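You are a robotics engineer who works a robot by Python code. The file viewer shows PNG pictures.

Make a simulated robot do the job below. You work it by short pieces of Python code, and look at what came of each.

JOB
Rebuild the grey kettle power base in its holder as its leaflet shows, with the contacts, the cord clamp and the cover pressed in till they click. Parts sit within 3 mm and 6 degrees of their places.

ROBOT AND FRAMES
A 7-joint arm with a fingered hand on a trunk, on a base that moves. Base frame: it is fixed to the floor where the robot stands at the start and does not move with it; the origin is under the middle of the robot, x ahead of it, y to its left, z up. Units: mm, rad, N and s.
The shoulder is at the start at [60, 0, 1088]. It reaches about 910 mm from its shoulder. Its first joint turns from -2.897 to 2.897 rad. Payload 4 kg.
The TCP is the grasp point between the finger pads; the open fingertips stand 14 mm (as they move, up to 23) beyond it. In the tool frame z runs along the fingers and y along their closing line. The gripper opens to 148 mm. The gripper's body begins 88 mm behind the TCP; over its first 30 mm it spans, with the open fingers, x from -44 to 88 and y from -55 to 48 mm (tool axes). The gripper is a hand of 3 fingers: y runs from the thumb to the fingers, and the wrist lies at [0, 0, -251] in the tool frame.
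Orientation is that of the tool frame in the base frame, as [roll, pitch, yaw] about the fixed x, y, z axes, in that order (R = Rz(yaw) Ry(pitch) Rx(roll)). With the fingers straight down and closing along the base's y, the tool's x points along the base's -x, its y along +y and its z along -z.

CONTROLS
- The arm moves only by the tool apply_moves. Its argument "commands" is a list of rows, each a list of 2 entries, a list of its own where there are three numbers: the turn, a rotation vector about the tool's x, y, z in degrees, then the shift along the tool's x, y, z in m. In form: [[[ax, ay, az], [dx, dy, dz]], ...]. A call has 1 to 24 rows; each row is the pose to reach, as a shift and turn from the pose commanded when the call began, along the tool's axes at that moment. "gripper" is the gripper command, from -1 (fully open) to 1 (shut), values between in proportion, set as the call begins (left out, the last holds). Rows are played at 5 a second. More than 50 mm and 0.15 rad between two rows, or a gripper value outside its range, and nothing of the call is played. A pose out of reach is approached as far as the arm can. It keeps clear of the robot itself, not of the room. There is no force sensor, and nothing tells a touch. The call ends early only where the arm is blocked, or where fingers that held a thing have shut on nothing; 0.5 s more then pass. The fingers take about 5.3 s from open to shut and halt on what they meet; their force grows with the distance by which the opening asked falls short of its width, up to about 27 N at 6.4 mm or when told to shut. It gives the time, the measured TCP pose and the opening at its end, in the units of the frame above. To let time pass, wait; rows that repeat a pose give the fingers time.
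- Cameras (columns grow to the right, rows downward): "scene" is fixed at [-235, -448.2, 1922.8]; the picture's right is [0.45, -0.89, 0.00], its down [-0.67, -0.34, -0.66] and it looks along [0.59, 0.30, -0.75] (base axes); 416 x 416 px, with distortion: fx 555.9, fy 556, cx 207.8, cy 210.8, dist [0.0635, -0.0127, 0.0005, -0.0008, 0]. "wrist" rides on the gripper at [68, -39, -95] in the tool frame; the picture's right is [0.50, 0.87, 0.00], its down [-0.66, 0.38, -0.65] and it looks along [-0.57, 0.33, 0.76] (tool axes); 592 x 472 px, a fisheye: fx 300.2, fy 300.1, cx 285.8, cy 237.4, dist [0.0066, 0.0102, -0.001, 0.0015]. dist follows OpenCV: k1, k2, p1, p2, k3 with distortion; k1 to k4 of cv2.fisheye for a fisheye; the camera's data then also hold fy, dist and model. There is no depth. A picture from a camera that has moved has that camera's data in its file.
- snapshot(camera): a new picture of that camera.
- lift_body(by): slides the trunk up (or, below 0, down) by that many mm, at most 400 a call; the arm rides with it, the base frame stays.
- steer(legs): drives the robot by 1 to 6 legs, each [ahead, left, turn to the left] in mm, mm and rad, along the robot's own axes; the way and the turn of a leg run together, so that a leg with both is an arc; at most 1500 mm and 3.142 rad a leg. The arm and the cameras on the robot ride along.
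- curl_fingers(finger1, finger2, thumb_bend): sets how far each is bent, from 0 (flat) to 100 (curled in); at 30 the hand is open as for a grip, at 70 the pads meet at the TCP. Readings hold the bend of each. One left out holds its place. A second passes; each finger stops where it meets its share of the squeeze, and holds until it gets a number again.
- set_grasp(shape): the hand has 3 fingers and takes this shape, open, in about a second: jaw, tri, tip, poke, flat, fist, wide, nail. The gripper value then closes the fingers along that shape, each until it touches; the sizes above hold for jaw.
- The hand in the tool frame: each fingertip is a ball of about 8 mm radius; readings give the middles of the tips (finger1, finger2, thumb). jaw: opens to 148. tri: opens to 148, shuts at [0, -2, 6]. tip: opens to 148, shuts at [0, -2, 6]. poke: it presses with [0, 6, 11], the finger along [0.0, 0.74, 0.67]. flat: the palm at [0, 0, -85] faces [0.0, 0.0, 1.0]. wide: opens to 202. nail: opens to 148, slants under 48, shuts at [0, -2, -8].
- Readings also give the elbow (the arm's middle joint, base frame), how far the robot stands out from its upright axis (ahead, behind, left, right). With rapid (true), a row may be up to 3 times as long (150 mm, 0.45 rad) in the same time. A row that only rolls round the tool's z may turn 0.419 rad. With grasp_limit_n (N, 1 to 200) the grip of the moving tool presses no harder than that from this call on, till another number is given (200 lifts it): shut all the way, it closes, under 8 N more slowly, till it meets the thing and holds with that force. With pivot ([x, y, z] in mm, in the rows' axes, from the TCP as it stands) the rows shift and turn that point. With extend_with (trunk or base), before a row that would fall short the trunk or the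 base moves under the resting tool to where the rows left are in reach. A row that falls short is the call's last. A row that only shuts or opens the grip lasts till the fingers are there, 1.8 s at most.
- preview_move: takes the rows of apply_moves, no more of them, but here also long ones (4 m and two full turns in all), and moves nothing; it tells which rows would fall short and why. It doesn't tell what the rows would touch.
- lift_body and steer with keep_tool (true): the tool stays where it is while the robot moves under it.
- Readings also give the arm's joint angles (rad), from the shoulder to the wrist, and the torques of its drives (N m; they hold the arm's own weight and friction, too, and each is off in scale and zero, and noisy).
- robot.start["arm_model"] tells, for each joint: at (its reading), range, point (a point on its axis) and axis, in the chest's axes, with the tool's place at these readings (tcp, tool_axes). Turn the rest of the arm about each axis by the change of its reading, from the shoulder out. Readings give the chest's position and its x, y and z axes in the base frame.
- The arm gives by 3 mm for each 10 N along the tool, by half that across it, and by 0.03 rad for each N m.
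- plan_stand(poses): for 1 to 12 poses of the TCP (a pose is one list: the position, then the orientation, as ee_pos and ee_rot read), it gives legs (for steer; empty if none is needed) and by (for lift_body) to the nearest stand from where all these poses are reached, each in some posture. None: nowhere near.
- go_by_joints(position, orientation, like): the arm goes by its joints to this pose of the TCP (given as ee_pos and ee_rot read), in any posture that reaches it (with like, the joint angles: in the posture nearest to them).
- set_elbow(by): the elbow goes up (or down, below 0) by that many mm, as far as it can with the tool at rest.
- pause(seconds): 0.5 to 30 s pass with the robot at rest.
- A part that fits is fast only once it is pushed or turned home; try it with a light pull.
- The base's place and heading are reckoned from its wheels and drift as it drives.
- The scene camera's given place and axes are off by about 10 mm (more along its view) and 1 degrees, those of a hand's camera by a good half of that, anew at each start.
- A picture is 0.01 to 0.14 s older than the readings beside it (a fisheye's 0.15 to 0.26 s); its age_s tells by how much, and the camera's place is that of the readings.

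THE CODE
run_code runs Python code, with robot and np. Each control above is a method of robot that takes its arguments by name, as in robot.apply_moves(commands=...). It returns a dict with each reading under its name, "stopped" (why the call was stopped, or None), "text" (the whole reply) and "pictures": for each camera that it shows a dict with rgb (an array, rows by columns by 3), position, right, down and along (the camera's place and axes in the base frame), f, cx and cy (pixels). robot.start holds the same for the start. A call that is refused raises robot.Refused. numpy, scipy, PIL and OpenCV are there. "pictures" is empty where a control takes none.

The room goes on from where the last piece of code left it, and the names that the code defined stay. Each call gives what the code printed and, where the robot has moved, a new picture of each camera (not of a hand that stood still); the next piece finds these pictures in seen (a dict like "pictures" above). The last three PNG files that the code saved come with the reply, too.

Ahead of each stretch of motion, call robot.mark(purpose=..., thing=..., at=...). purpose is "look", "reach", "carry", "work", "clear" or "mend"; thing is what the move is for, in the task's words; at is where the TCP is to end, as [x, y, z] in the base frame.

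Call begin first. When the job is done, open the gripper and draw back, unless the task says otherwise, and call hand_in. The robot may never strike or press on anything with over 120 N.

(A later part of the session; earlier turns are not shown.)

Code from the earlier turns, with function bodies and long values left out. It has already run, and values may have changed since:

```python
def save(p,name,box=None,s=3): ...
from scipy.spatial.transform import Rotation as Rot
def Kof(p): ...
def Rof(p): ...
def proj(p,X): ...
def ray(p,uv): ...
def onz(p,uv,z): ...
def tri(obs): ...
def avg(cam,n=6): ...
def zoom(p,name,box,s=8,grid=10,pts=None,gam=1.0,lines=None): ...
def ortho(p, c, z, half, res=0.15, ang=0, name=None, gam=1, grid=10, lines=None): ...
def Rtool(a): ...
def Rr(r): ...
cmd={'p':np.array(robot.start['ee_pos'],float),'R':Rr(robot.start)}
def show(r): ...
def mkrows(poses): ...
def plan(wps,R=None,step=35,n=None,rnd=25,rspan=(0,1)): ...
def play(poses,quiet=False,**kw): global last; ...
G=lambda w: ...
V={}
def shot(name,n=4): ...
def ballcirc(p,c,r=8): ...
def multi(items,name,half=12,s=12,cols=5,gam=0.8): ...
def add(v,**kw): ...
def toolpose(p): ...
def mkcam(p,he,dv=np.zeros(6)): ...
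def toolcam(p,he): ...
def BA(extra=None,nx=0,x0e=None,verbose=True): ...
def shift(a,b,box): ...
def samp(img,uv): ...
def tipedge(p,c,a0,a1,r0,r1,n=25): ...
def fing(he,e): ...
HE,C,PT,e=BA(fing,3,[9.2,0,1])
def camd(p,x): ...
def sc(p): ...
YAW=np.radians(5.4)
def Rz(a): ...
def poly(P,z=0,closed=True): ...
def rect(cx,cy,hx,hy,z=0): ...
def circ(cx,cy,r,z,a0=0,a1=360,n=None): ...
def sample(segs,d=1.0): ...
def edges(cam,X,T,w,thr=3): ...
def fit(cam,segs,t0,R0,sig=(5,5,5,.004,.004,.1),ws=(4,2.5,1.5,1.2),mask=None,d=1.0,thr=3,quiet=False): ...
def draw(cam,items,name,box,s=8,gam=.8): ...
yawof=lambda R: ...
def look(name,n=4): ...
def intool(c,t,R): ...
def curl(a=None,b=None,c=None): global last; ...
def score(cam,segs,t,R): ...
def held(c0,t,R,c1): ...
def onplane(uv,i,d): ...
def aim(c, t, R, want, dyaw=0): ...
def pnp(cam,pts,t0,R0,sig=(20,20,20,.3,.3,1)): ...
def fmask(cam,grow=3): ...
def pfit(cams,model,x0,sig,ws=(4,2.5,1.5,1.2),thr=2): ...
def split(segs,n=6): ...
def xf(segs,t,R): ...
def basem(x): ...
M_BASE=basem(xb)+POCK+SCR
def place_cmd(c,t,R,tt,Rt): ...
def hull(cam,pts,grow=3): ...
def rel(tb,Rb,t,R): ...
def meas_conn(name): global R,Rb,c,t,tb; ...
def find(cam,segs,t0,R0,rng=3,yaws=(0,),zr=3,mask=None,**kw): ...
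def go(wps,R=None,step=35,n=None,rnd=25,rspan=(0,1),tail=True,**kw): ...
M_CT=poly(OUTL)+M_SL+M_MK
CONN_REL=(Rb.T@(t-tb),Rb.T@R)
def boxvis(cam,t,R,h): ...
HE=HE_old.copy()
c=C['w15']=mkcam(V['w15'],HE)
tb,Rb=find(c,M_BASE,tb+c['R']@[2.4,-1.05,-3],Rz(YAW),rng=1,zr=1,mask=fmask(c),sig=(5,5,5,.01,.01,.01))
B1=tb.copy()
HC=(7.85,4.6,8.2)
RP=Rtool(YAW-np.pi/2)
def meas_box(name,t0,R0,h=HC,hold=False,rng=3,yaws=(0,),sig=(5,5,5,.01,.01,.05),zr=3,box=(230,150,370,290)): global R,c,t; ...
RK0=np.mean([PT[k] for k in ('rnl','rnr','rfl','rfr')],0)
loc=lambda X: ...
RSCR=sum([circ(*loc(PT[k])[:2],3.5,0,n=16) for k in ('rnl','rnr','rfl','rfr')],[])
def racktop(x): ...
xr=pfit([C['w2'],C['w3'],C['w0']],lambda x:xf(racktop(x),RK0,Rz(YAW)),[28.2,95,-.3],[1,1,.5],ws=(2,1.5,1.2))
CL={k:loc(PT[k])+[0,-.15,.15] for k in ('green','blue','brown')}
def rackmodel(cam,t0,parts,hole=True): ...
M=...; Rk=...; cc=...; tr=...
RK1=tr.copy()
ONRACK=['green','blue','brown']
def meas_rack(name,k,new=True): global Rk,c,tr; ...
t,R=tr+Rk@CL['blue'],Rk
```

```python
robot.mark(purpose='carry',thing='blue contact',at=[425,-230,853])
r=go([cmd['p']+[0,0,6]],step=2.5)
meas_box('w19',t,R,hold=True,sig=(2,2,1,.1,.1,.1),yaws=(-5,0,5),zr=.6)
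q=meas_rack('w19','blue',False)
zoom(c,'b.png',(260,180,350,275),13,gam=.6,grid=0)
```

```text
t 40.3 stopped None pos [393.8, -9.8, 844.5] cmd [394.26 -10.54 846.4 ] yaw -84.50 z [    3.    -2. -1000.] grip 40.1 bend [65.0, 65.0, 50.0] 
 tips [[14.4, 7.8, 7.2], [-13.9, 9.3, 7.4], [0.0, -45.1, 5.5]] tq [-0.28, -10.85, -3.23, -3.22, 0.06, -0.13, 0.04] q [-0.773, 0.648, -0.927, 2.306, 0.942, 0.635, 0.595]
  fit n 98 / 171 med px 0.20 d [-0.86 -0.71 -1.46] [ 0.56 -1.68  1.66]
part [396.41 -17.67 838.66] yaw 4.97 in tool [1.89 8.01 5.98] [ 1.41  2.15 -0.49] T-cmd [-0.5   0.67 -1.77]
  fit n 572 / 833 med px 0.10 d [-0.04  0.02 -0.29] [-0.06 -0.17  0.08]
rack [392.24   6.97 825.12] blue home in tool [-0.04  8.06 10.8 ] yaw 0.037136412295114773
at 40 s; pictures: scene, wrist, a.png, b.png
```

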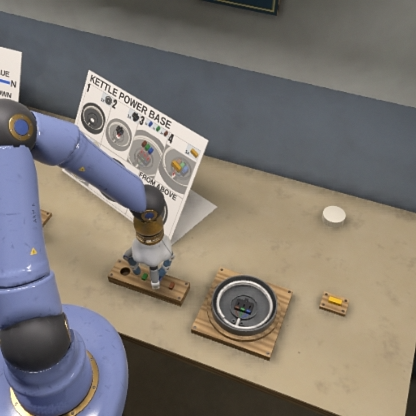

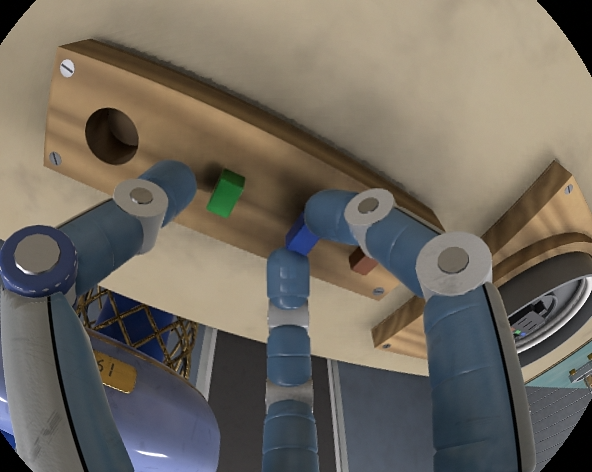

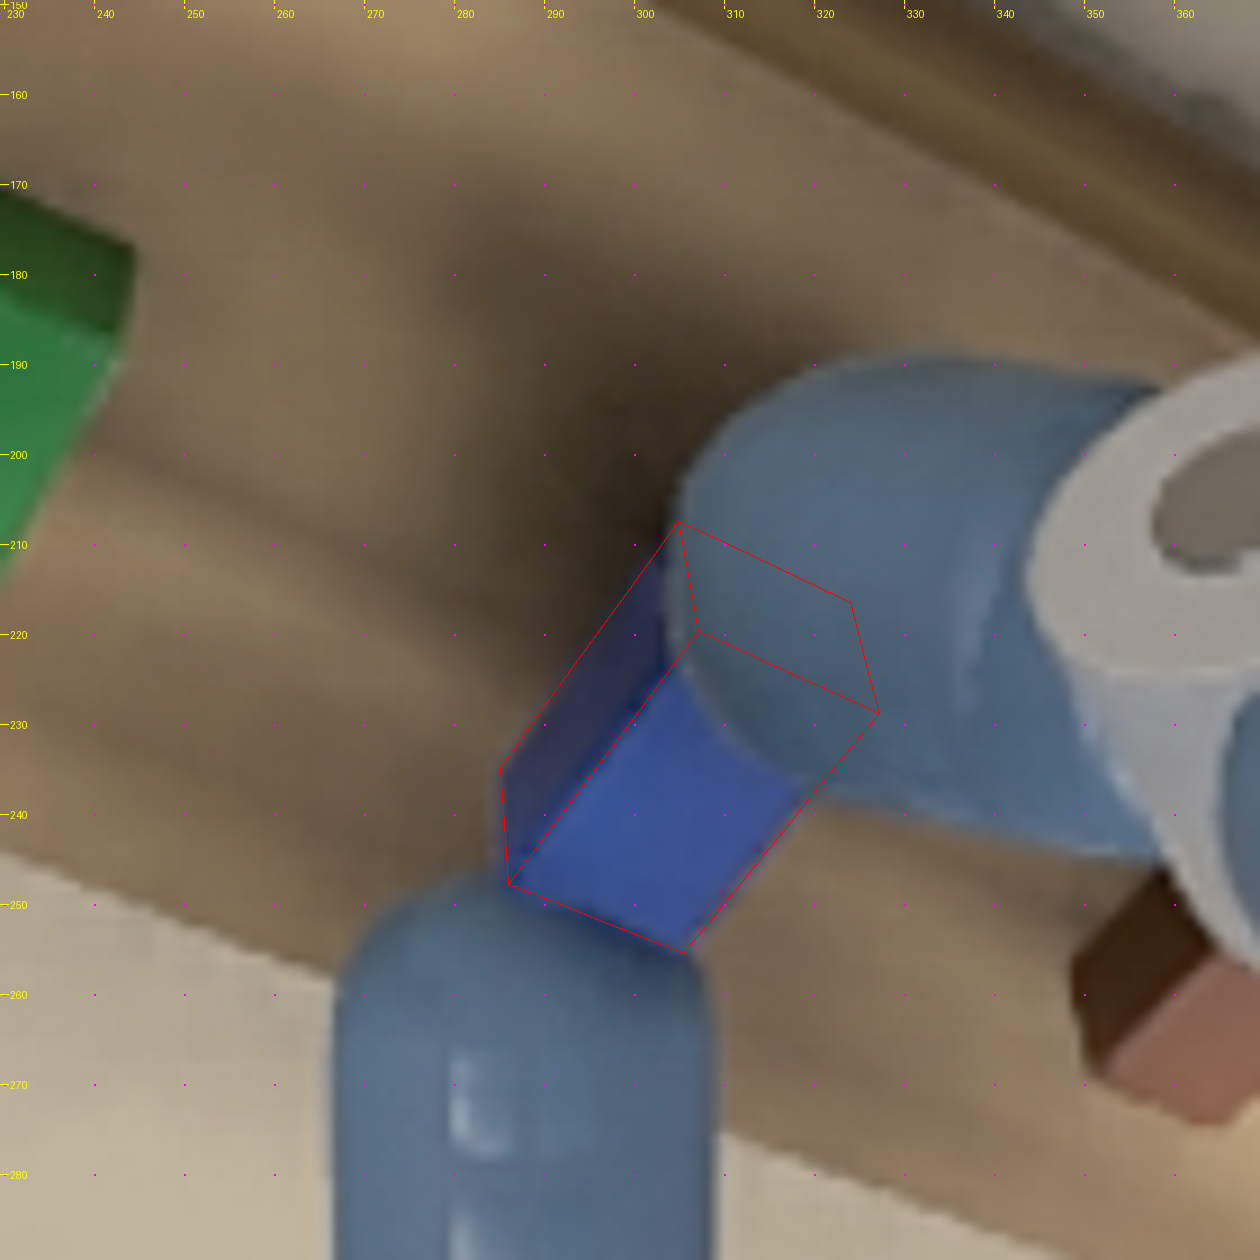

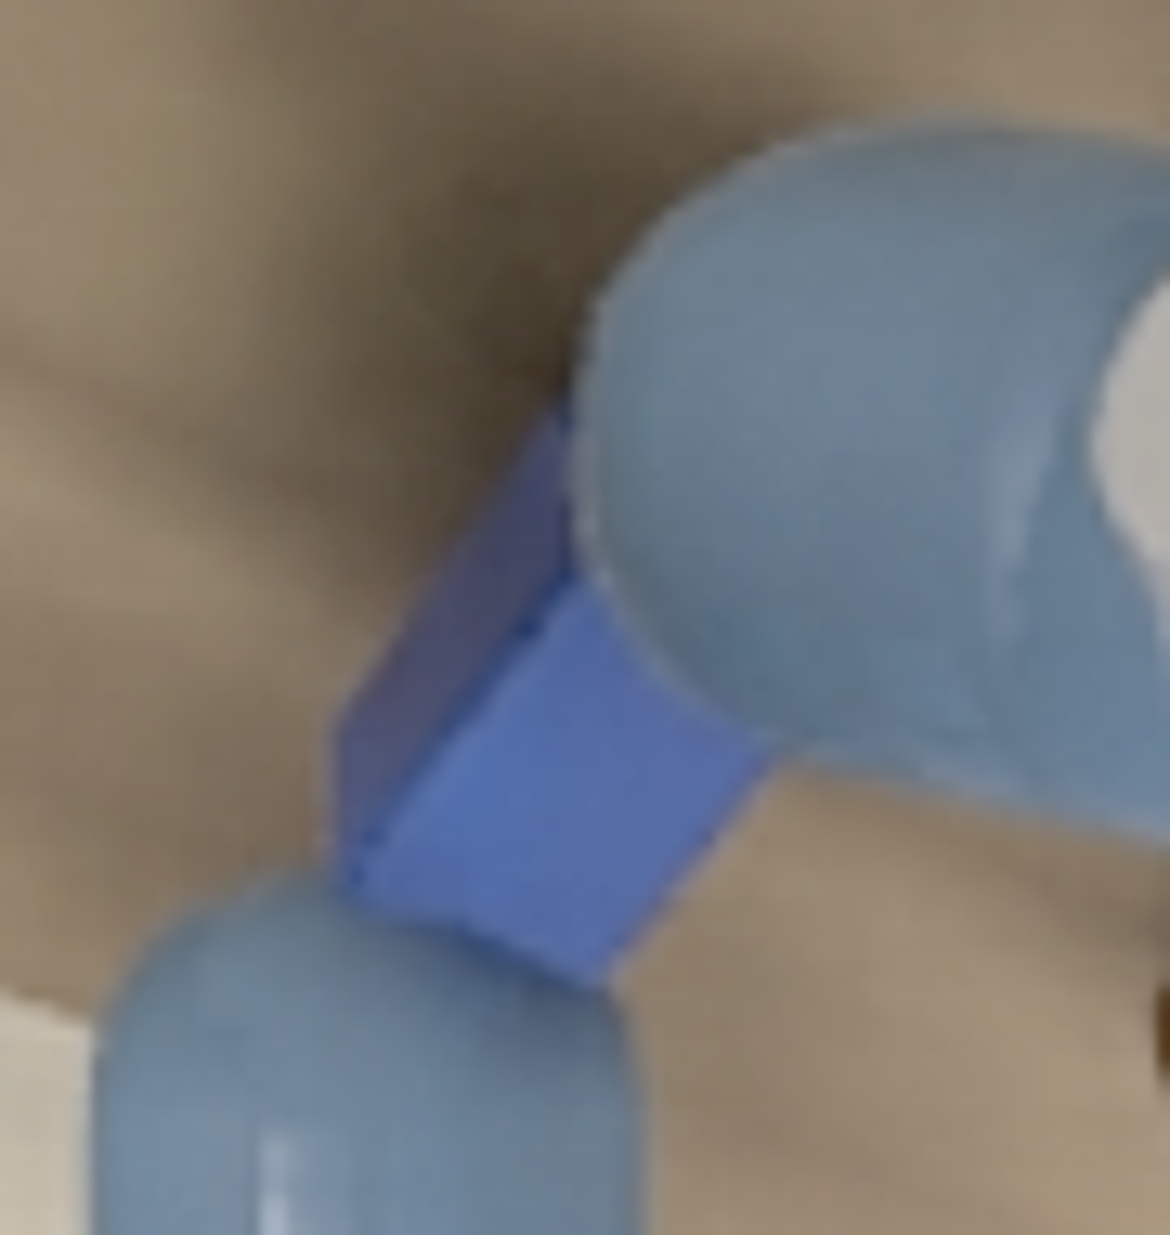

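```python
r=go([cmd['p']+[0,0,18]],step=6)
ONRACK.remove('blue')
meas_box('w20',t,R,hold=True,sig=(2,2,1,.1,.1,.1),yaws=(-5,0,5),zr=.6)
q=meas_rack('w20','blue',False)
zoom(c,'b.png',(260,160,350,275),11,gam=.6,grid=10)
```

```text
t 41.6 stopped None pos [393.7, -10.4, 863.2] cmd [394.26 -10.54 864.4 ] yaw -84.50 z [    3.    -2. -1000.] grip 40.1 bend [65.0, 65.0, 50.0] 
 tips [[14.4, 7.8, 7.2], [-13.9, 9.3, 7.4], [0.0, -45.1, 5.5]] tq [-0.14, -10.11, -3.28, -3.63, 0.03, -0.05, 0.06] q [-0.822, 0.611, -0.988, 2.302, 0.876, 0.67, 0.649]
  fit n 102 / 171 med px 0.12 d [-0.23 -0.29 -0.68] [ 0.56  0.49 -0.76]
part [396.07 -18.29 855.55] yaw 4.24 in tool [1.09 8.74 7.27] [ 1.95  2.65 -1.25] T-cmd [-0.12  0.86 -1.61]
  fit n 593 / 752 med px 0.10 d [ 0.16 -0.12  0.08] [-0.16 -0.11  0.03]
rack [392.45   6.85 825.49] blue home in tool [-0.28  8.27 28.56] yaw -0.02253460366710147
at 42 s; pictures: scene, wrist, a.png, b.png
```

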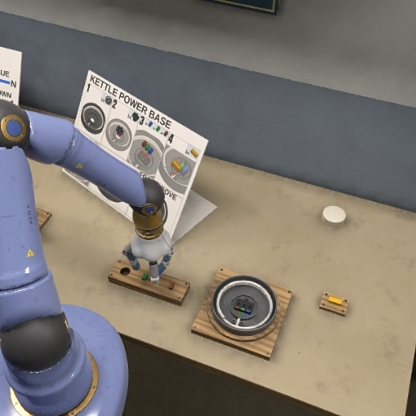

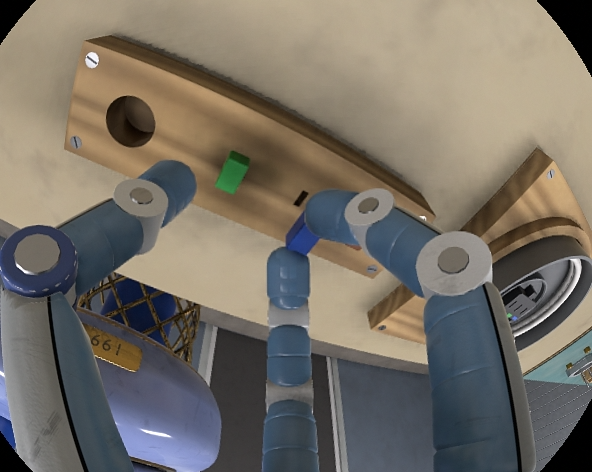

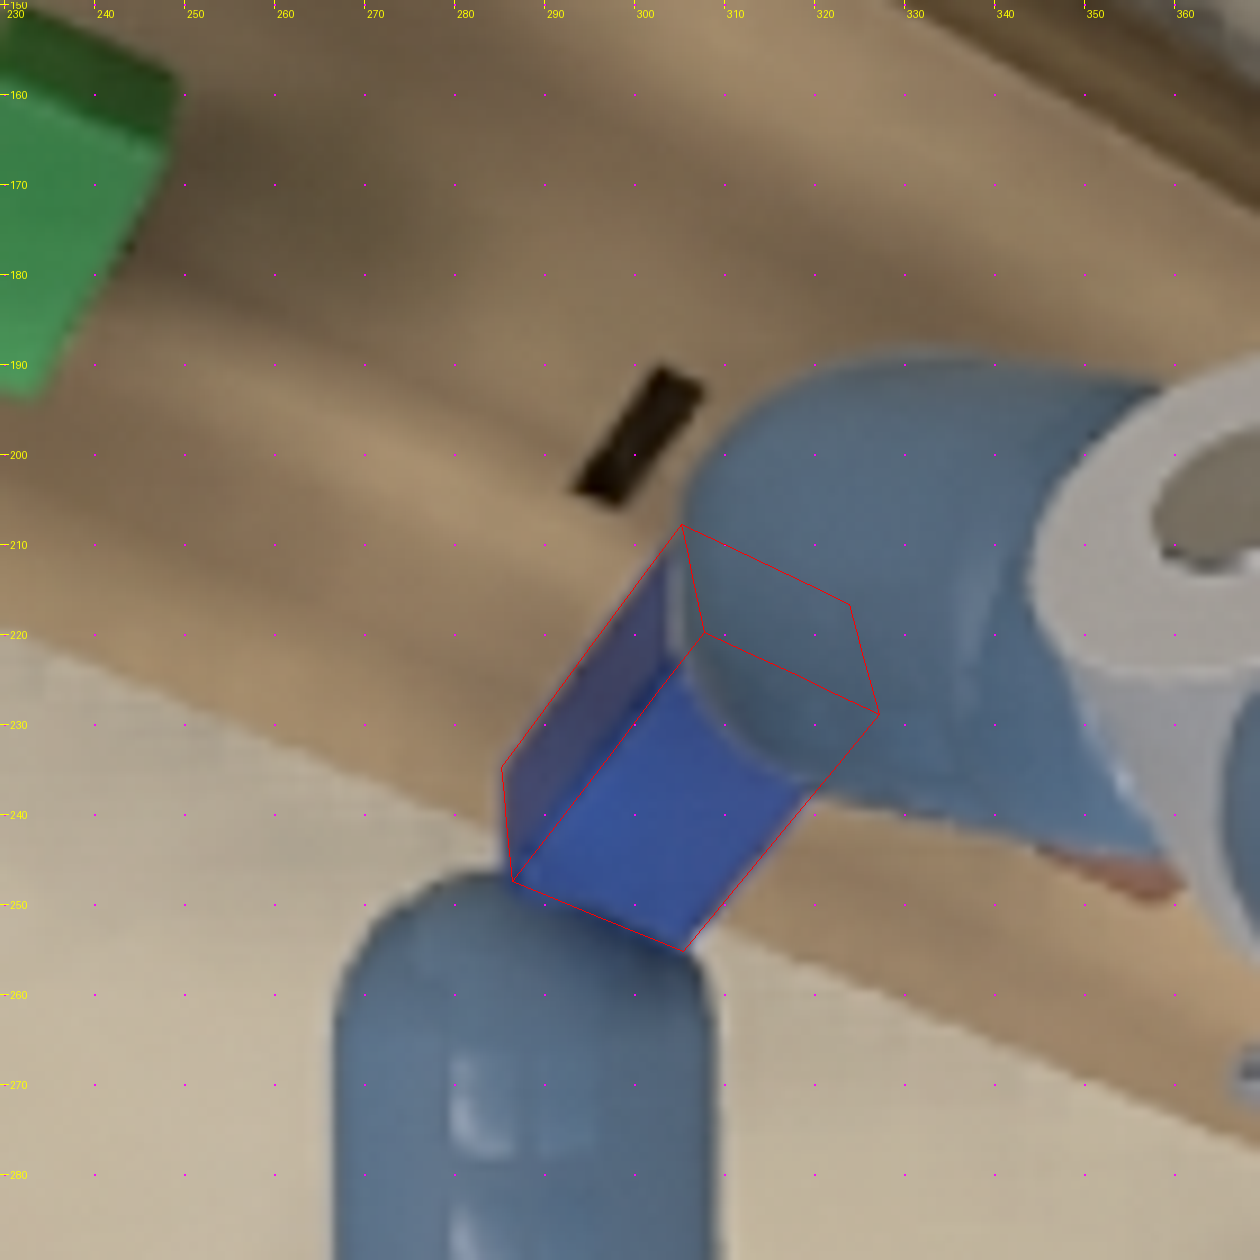

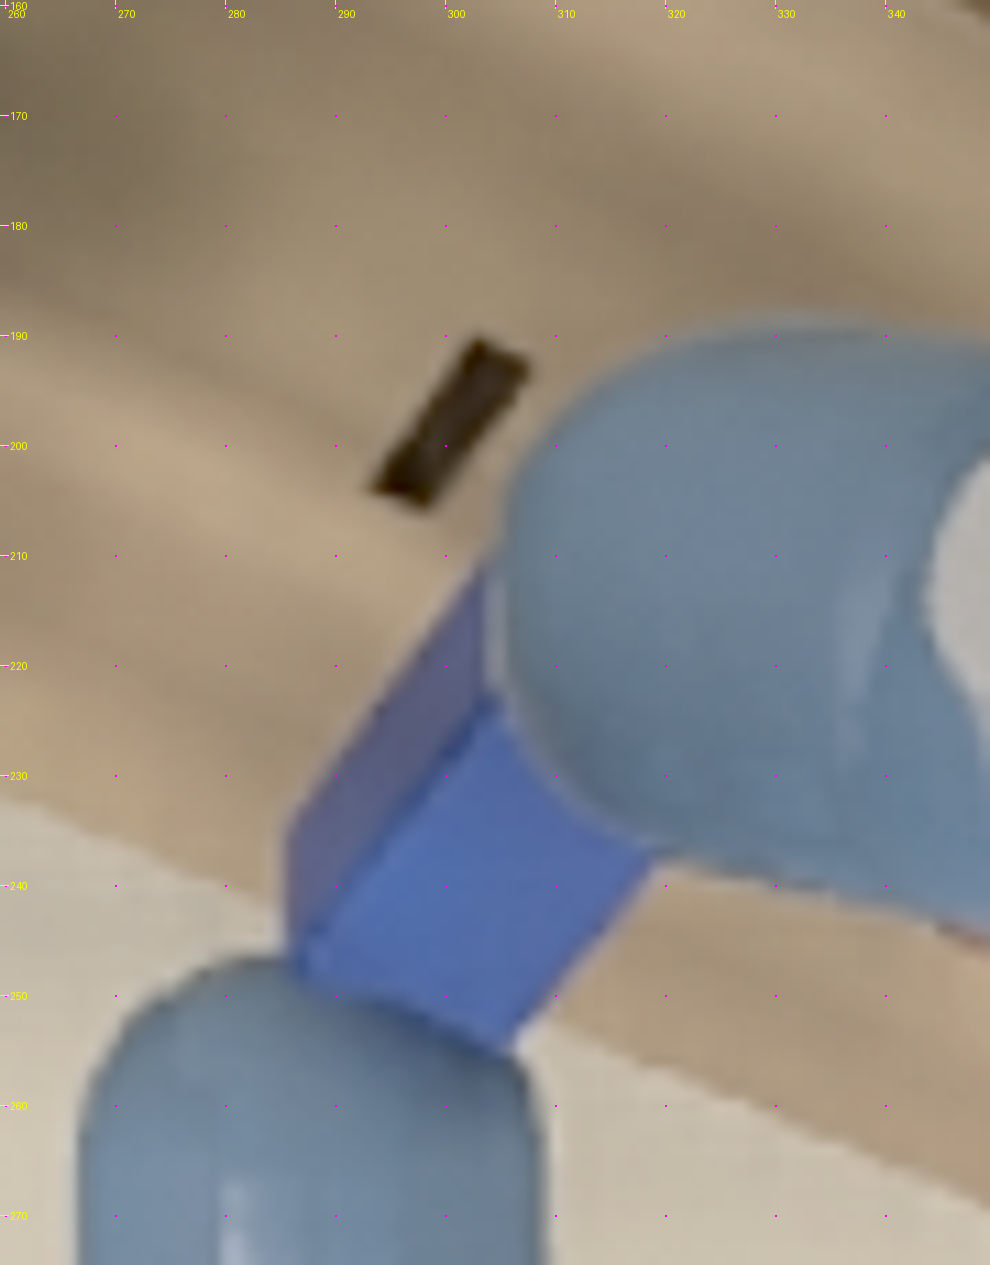

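```python
SLOT=rect(0,0,4.4,1.4)
def slot_off(c,tr,Rk,k):
    s0=tr+Rk@[*CL[k][:2],xr[2]];ts,Rs=fit(c,SLOT,s0,Rk,sig=(2,2,.01,1e-4,1e-4,.01),ws=(2,1.5,1.2),d=.3);return Rk.T@(ts-tr)
def rack_in(v):
    cc=C[v];M=rackmodel(cc,RK1,ONRACK);a,b=find(cc,M,RK1,Rz(YAW),mask=fmask(cc),sig=(5,5,5,.01,.01,.01),quiet=True);return cc['R'].T@(a-cc['T']),cc['R'].T@b
so=slot_off(c,tr,Rk,'blue');print(so,CL['blue'])
for v in ('w18','w19'):
    a,b=rack_in(v);print(v,a+b@so)
BL=(a+b@so)[:2]+[.15,.05];print(BL)
SY={'blue':-13.5,'green':0,'brown':13.5}
slotw=B1+Rz(YAW)@(CONN_REL[0]+[0,-13.5,0])
tgt=slotw-RP@[*BL,31]-[.5,.7,-1.4];print(tgt)
robot.mark(purpose='carry',thing='blue contact',at=(tgt-[0,0,13]).tolist())
p0=cmd['p'].copy()
r=go([[p0[0],p0[1],895],[tgt[0],tgt[1],897],tgt],rnd=25,step=28)
meas_box('w21',t,R,hold=True,sig=(2,2,.3,.1,.1,.1),yaws=(-5,0,5),zr=0)
def meas_slot(k,placed=()):
    global tb,Rb,tk,Rc
    m=fmask(c)|hull(c,t+np.array([(a,b,z) for a in(-8,8) for b in (-4.6,4.6) for z in (0,-9)])@R.T,2)
    tb,Rb=find(c,M_BASE,B1,Rz(YAW),rng=3,mask=m,sig=(5,5,5,.01,.01,.01))
    t0=tb+Rb@CONN_REL[0]
    for j in placed: m|=hull(c,t0+np.array([(a,b+SY[j],z) for a in(-8,8) for b in (-4.6,4.6) for z in (0,10)])@Rb.T,2)
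    tk,Rc=fit(c,M_CT,t0,Rb@CONN_REL[1],sig=(1,1,.05,.002,.002,.02),mask=m,ws=(2,1.5,1.2,1.2))
    q=c['R'].T@(tk+Rc@[0,SY[k],0]-c['T']);print('base',tb,'conn rel',rel(tb,Rb,tk,Rc));print('SLOT in tool',q,'yaw',yawof(Rc)-yawof(c['R']),'tilt',np.degrees(c['R'].T@Rb[:,2])[:2])
    draw(c,[(M_CT,tk,Rc),(M_BASE,tb,Rb)],'b.png',(170,90,400,300),6);return q
q=meas_slot('blue')
```

```text
fit n 60 / 60 med px 0.33 d [ 0.15 -0.07  0.  ] [-0.    0.    0.02]
[  0.06 -25.05  -0.2 ] [ -0.09 -24.98   8.69]
w18 [ 0.08  8.77 13.94]
w19 [ 0.12  8.13 19.69]
[0.27 8.18]
[ 423.96 -231.82  868.65]
t 44.7 stopped None pos [423.7, -231.3, 867.4] cmd [ 423.96 -231.82  868.65] yaw -84.50 z [    1.    -2. -1000.] grip 40.2 bend [65.0, 65.0, 50.0] 
 tips [[14.4, 7.8, 7.2], [-13.9, 9.3, 7.4], [0.0, -45.1, 5.5]] tq [-0.72, -14.29, -4.63, -3.74, 0.06, -0.11, 0.0] q [-0.141, 0.784, -0.925, 1.943, 0.84, 0.857, 0.232]
  fit n 97 / 171 med px 0.20 d [-0.07  0.07  0.05] [-0.41  0.32  0.16]
part [ 425.96 -238.83  860.  ] yaw 4.46 in tool [1.02 8.66 7.21] [ 1.55  2.97 -1.08] T-cmd [ 0.14  1.53 -1.45]
  fit n 576 / 803 med px 0.10 d [0.03 0.11 0.04] [-0.02 -0.26  0.07]
  fit n 155 / 214 med px 0.20 d [-0.09  0.1  -0.01] [-0.02 -0.05  0.03]
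base [ 425.38 -225.43  827.4 ] conn rel (array([-0.25, -0.14,  8.88]), array([0.31, 0.06, 0.24]))
SLOT in tool [ 1.44  8.86 31.  ] yaw 0.19848088723853152 tilt [-0.17  0.08]
at 45 s; pictures: scene, wrist, a.png, b.png
```

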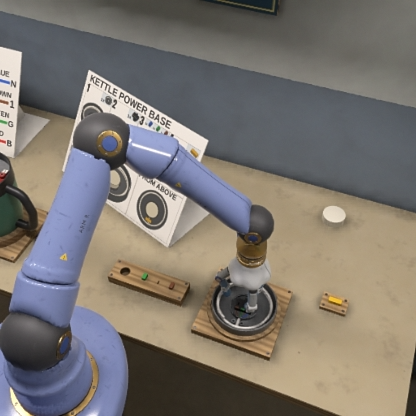

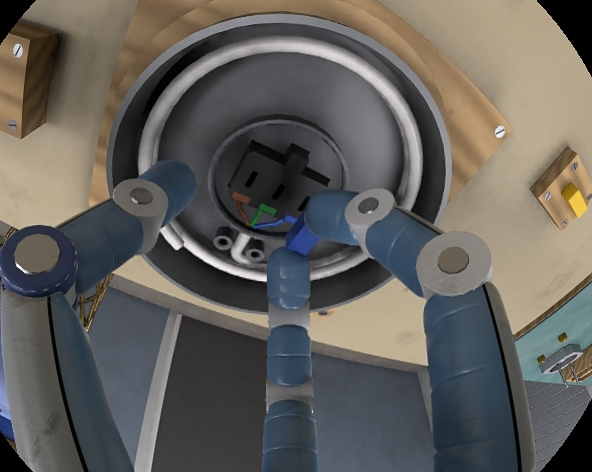

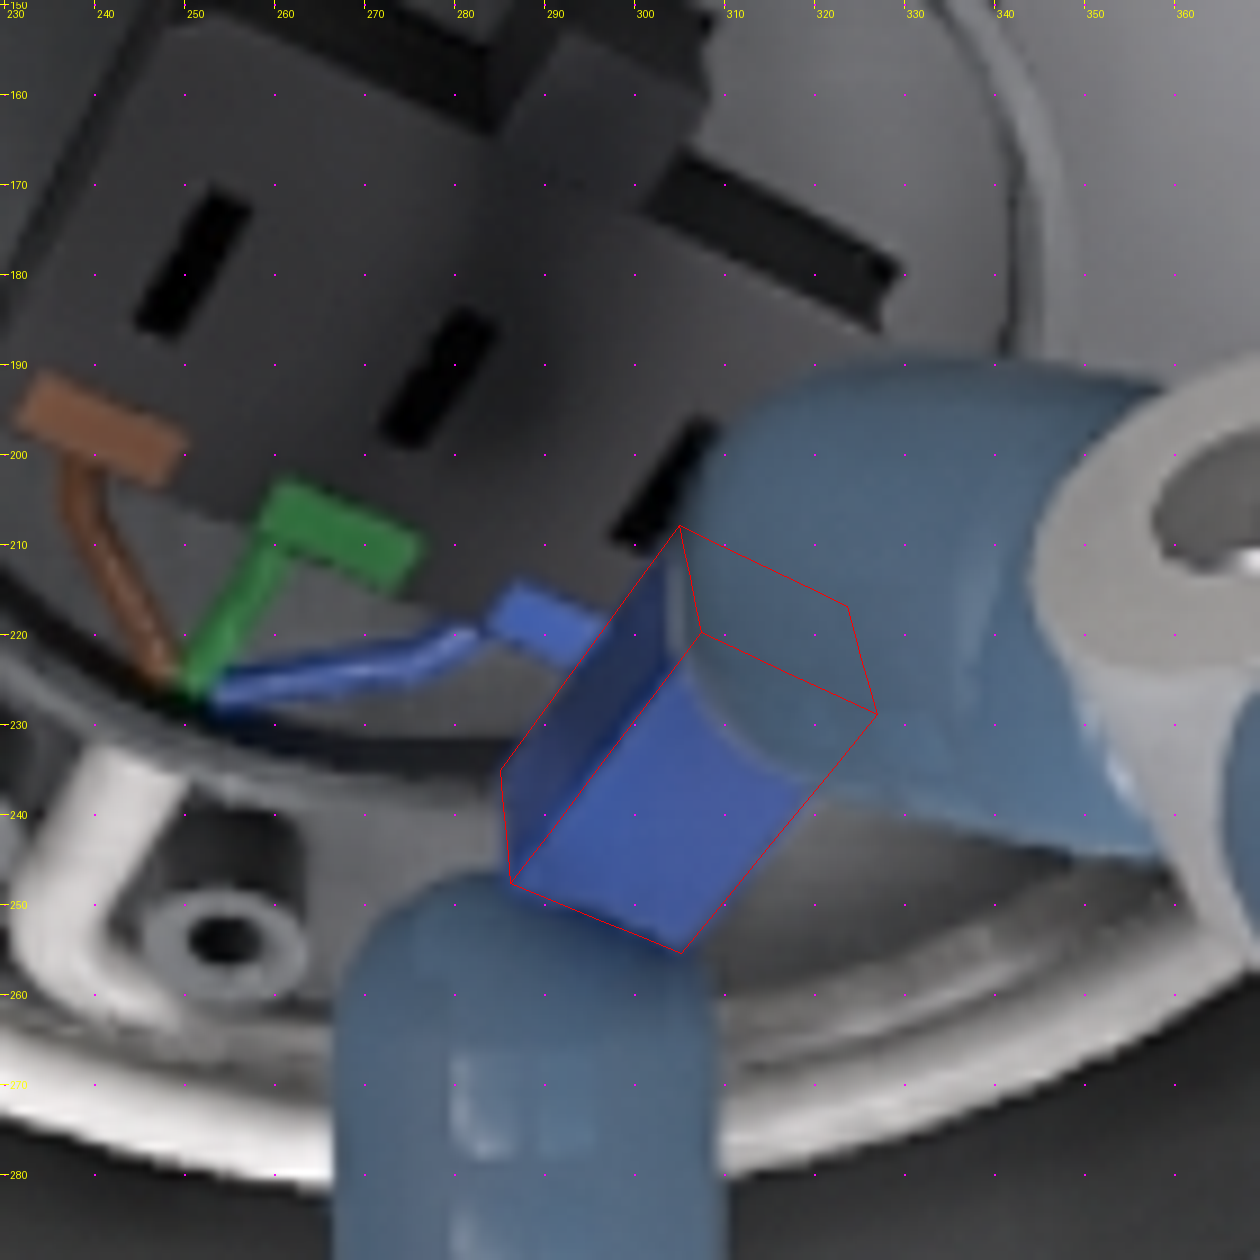

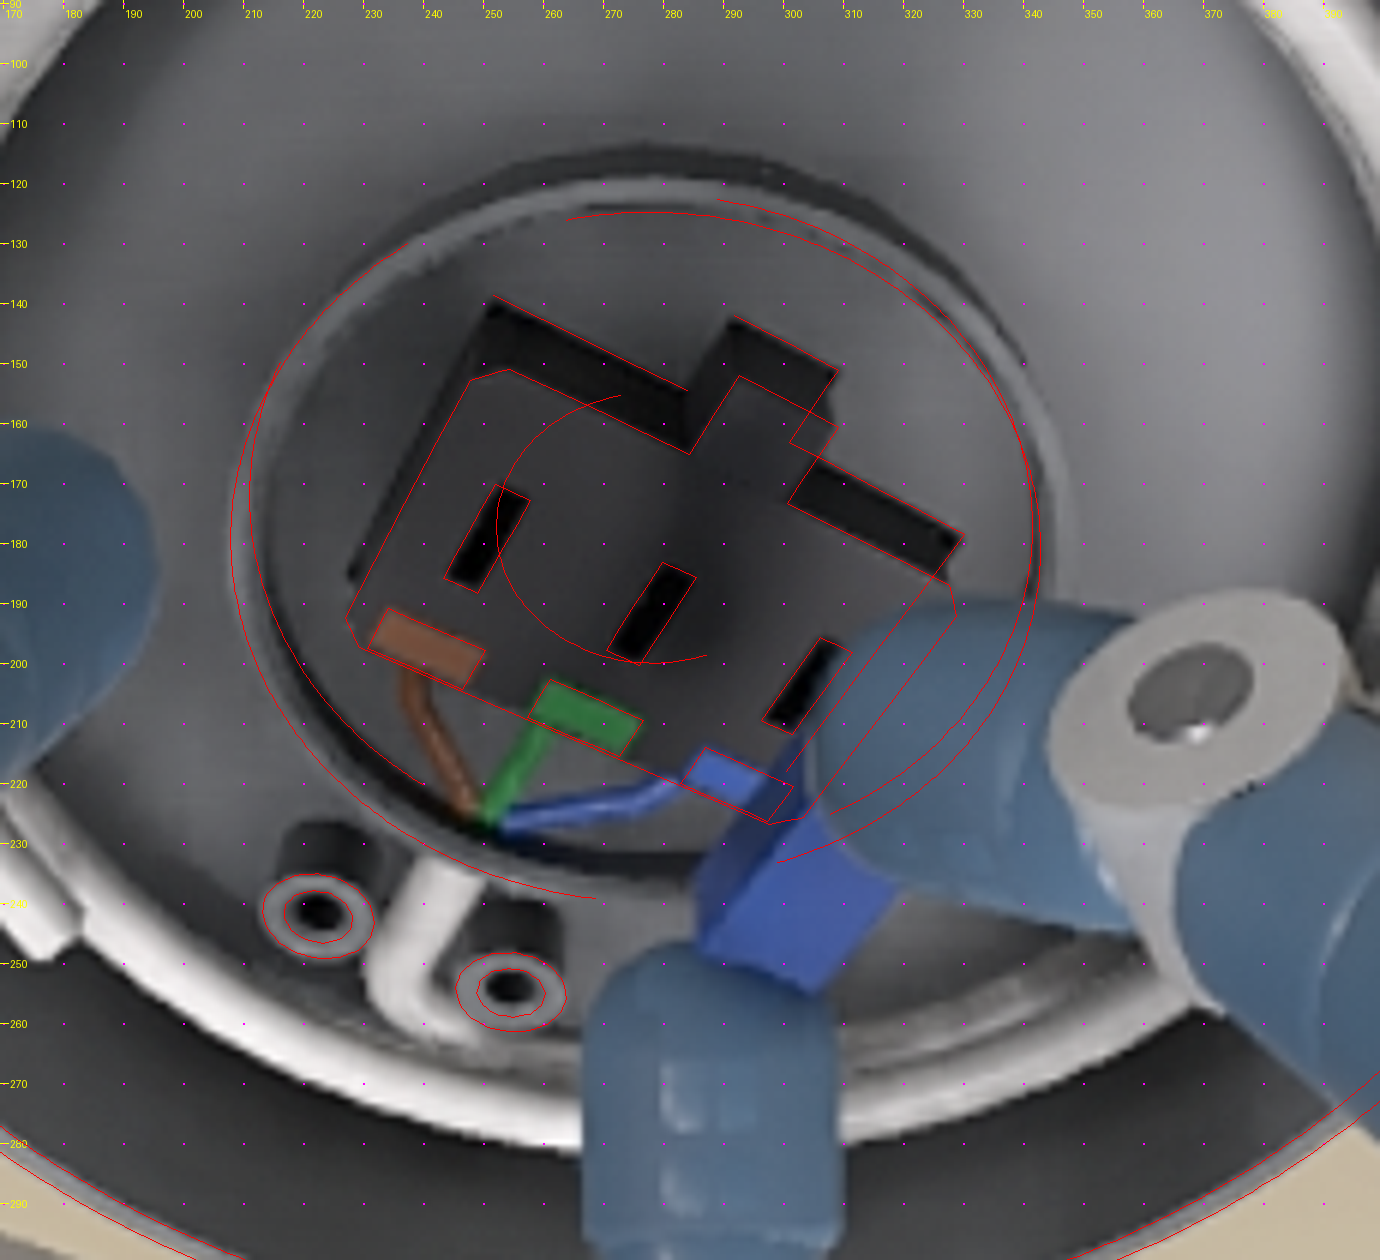

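```python
def step_to(q,z,step=3,**kw):
    d=np.array([q[0]-BL[0],q[1]-BL[1],q[2]-z]);return go([cmd['p']+cmd['R']@(d*[1,1,.4]),cmd['p']+cmd['R']@d],step=step,rnd=1,**kw)
step_to(q,25.5)
meas_box('w22',t,R,hold=True,sig=(2,2,.3,.1,.1,.1),yaws=(-5,0,5),zr=0);q=meas_slot('blue')
```

```text
t 45.8 stopped None pos [424.2, -231.9, 862.4] cmd [ 425.19 -232.38  863.15] yaw -84.50 z [    3.    -4. -1000.] grip 40.2 bend [65.0, 65.0, 50.0] 
 tips [[14.4, 7.8, 7.2], [-13.9, 9.3, 7.4], [0.0, -45.1, 5.5]] tq [-0.18, -13.77, -4.25, -4.07, 0.04, -0.05, 0.03] q [-0.133, 0.792, -0.913, 1.943, 0.85, 0.846, 0.227]
  fit n 98 / 171 med px 0.10 d [-0.33  0.11  0.11] [-0.35  1.26 -0.63]
part [ 426.26 -240.18  855.87] yaw 3.83 in tool [1.2  8.6  7.08] [ 1.19  4.24 -1.68] T-cmd [-0.96  0.67 -0.23]
  fit n 556 / 803 med px 0.10 d [-0.22  0.11  0.26] [-0.02 -0.16  0.1 ]
  fit n 144 / 214 med px 0.25 d [-0.11  0.08 -0.03] [-0.01 -0.08 -0.15]
base [ 425.13 -226.45  827.62] conn rel (array([-0.27, -0.16,  8.85]), array([0.33, 0.03, 0.05]))
SLOT in tool [ 1.06  8.41 26.55] yaw 0.07379919509332833 tilt [-0.01  0.17]
at 46 s; pictures: scene, wrist, a.png, b.png
```

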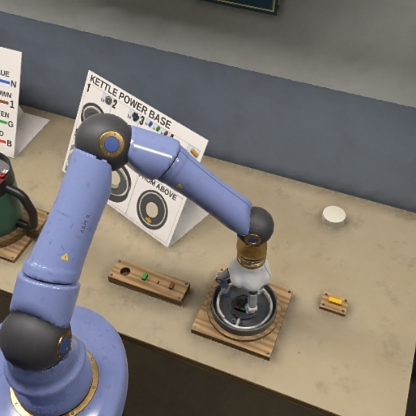

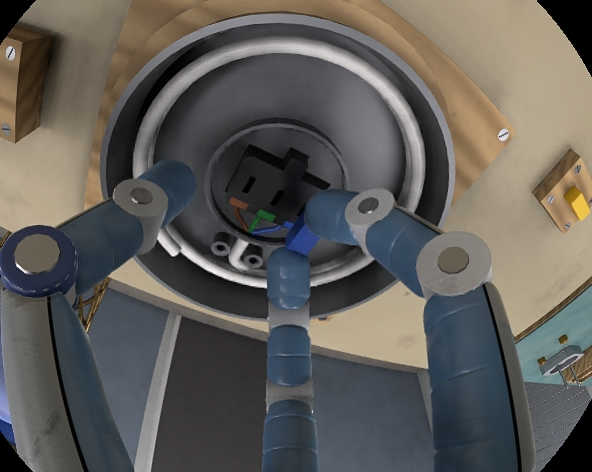

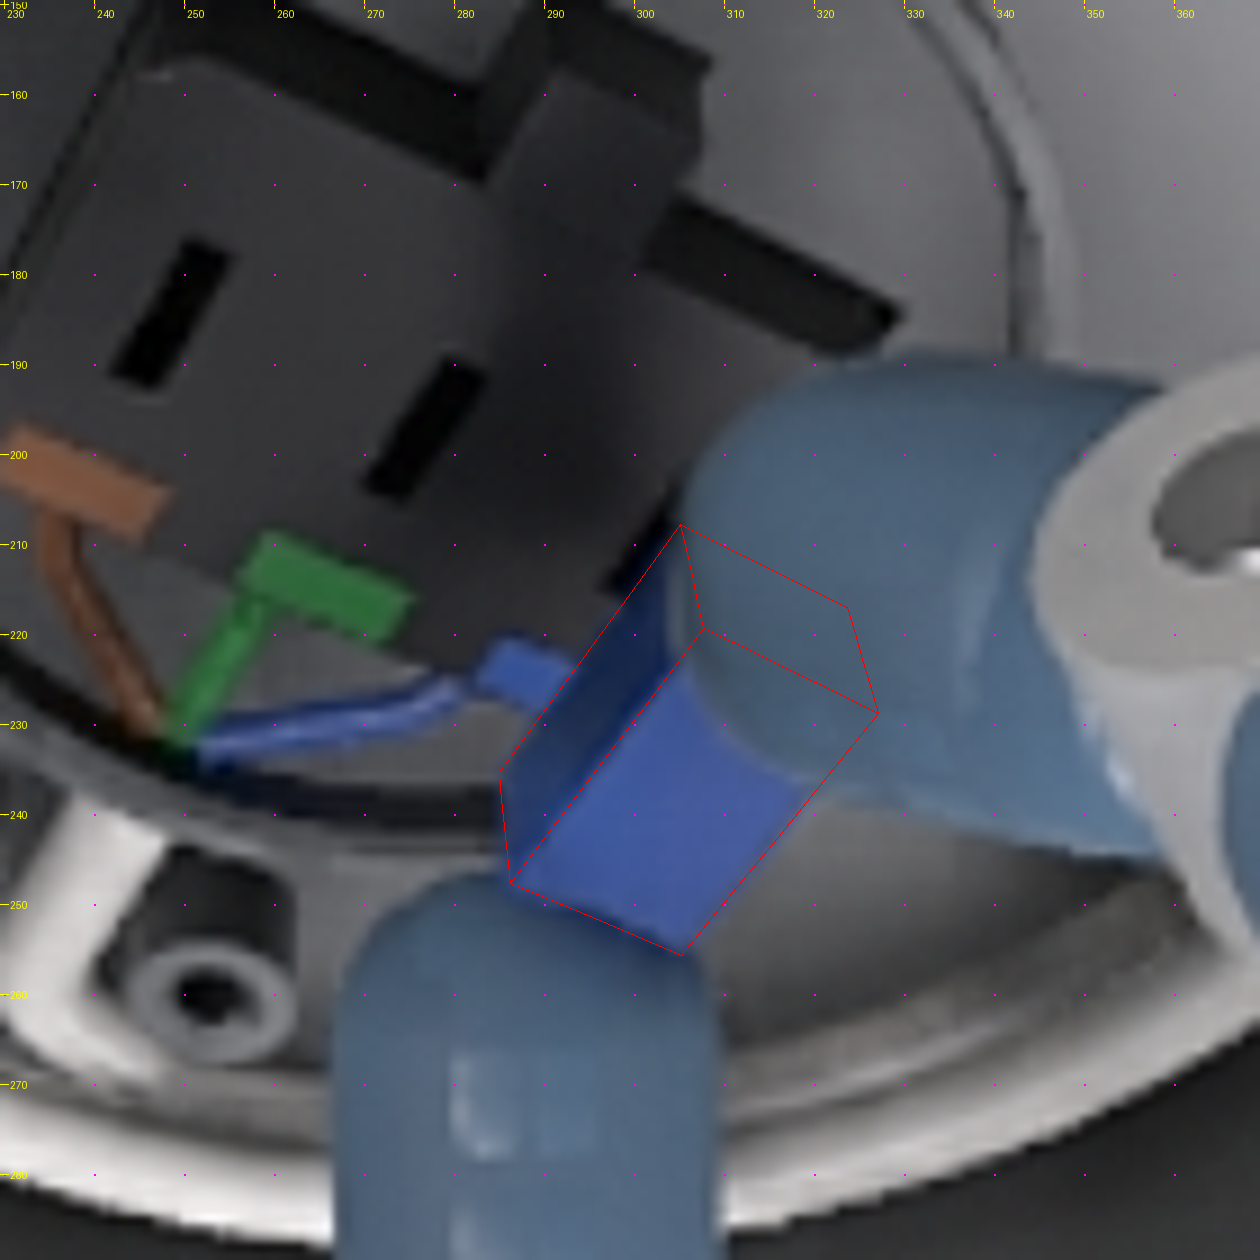

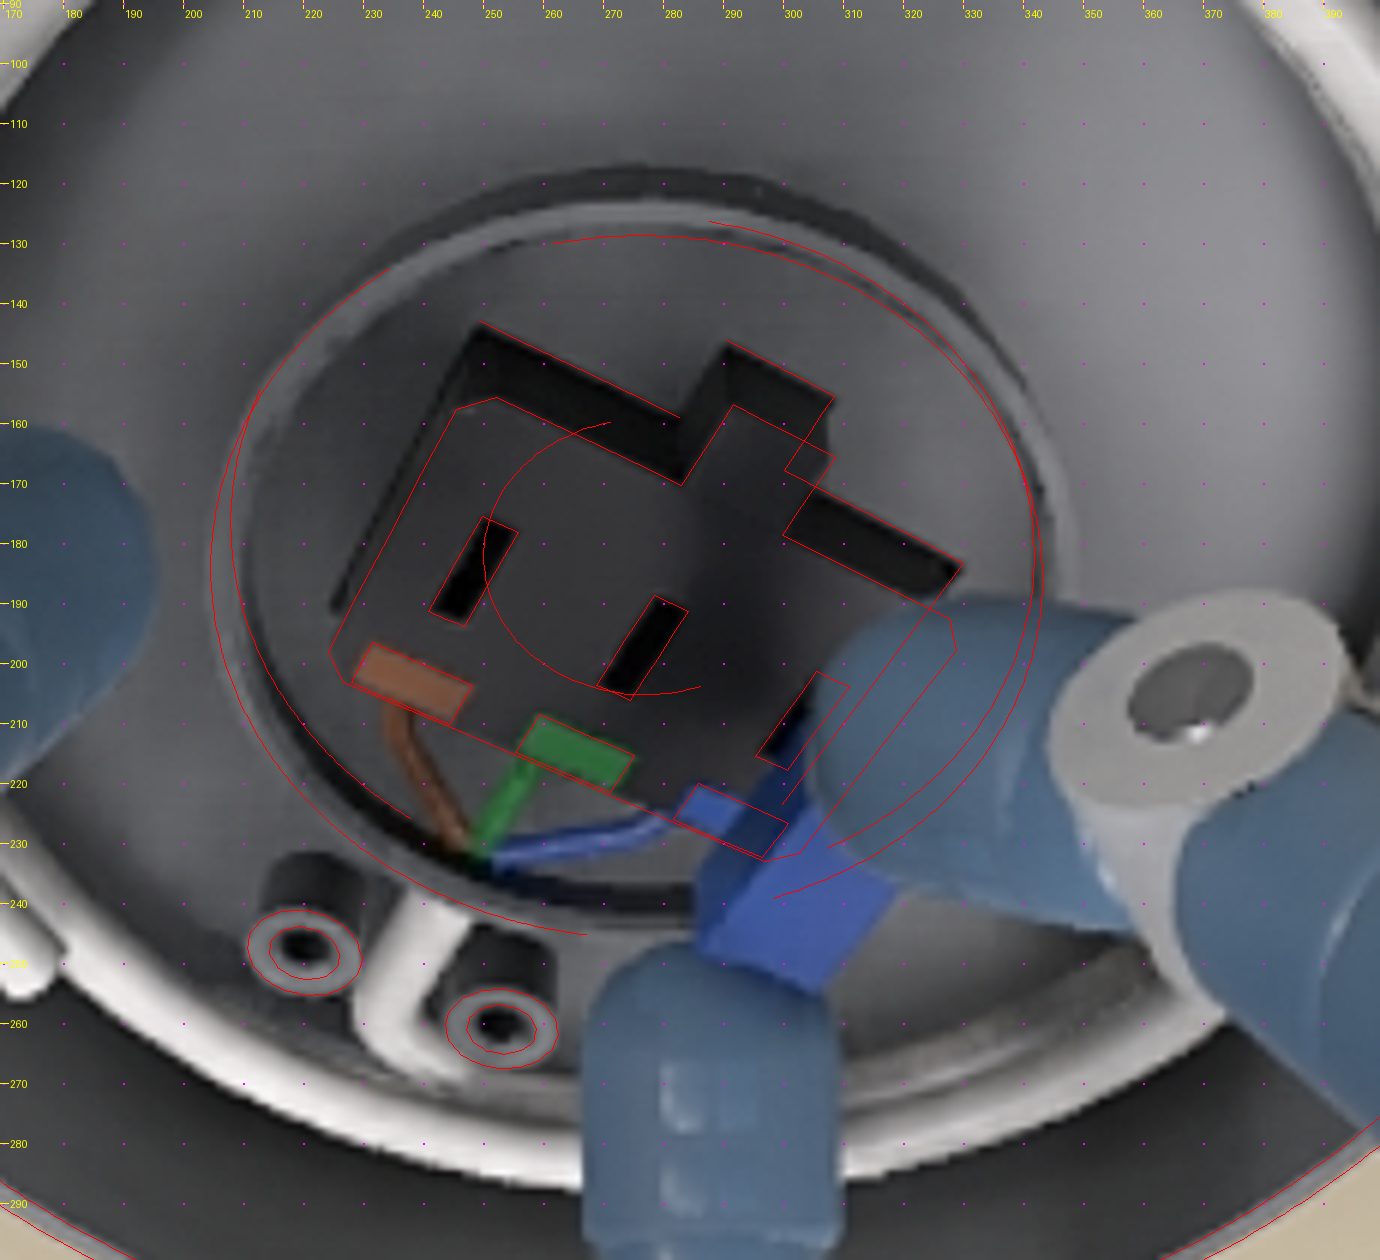

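```python
REF=C['w22']
def moved(ref=None,box=(290,228,318,256)):
    ref=ref or REF
    try: print('part shift px',shift(ref['rgb'],c['rgb'],box))
    except Exception as e: print('shift failed')
step_to(q,24.2,step=2)
meas_box('w23',t,R,hold=True,sig=(2,2,.3,.1,.1,.1),yaws=(-5,0,5),zr=0);q=meas_slot('blue');moved()
```

```text
t 46.7 stopped None pos [426.7, -231.7, 858.8] cmd [ 426.   -232.54  860.8 ] yaw -84.50 z [    3.    -2. -1000.] grip 40.2 bend [65.0, 65.0, 50.0] 
 tips [[14.4, 7.8, 7.2], [-13.9, 9.3, 7.4], [0.0, -45.1, 5.5]] tq [-0.36, -14.37, -4.34, -3.76, 0.01, -0.03, 0.05] q [-0.129, 0.798, -0.908, 1.941, 0.853, 0.843, 0.225]
  fit n 97 / 171 med px 0.19 d [-0.47  0.15  0.14] [-0.38 -1.38  0.75]
part [ 427.77 -239.43  853.12] yaw 4.54 in tool [1.24 8.49 6.9 ] [ 0.82  2.86 -0.93] T-cmd [-0.29  1.45 -0.79]
  fit n 551 / 803 med px 0.10 d [-0.11  0.31  0.09] [ 0.05 -0.13  0.08]
  fit n 144 / 214 med px 0.20 d [-0.09  0.07 -0.03] [-0.02 -0.05 -0.27]
base [ 425.72 -225.74  827.46] conn rel (array([-0.25, -0.16,  8.85]), array([ 0.32,  0.05, -0.06]))
SLOT in tool [ 0.19  8.29 23.8 ] yaw -0.042457844854639326 tilt [-0.02  0.18]
part shift px (array([-0.08,  0.07], dtype=float32), 0.9867467095764906)
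at 47 s; pictures: scene, wrist, a.png, b.png
```

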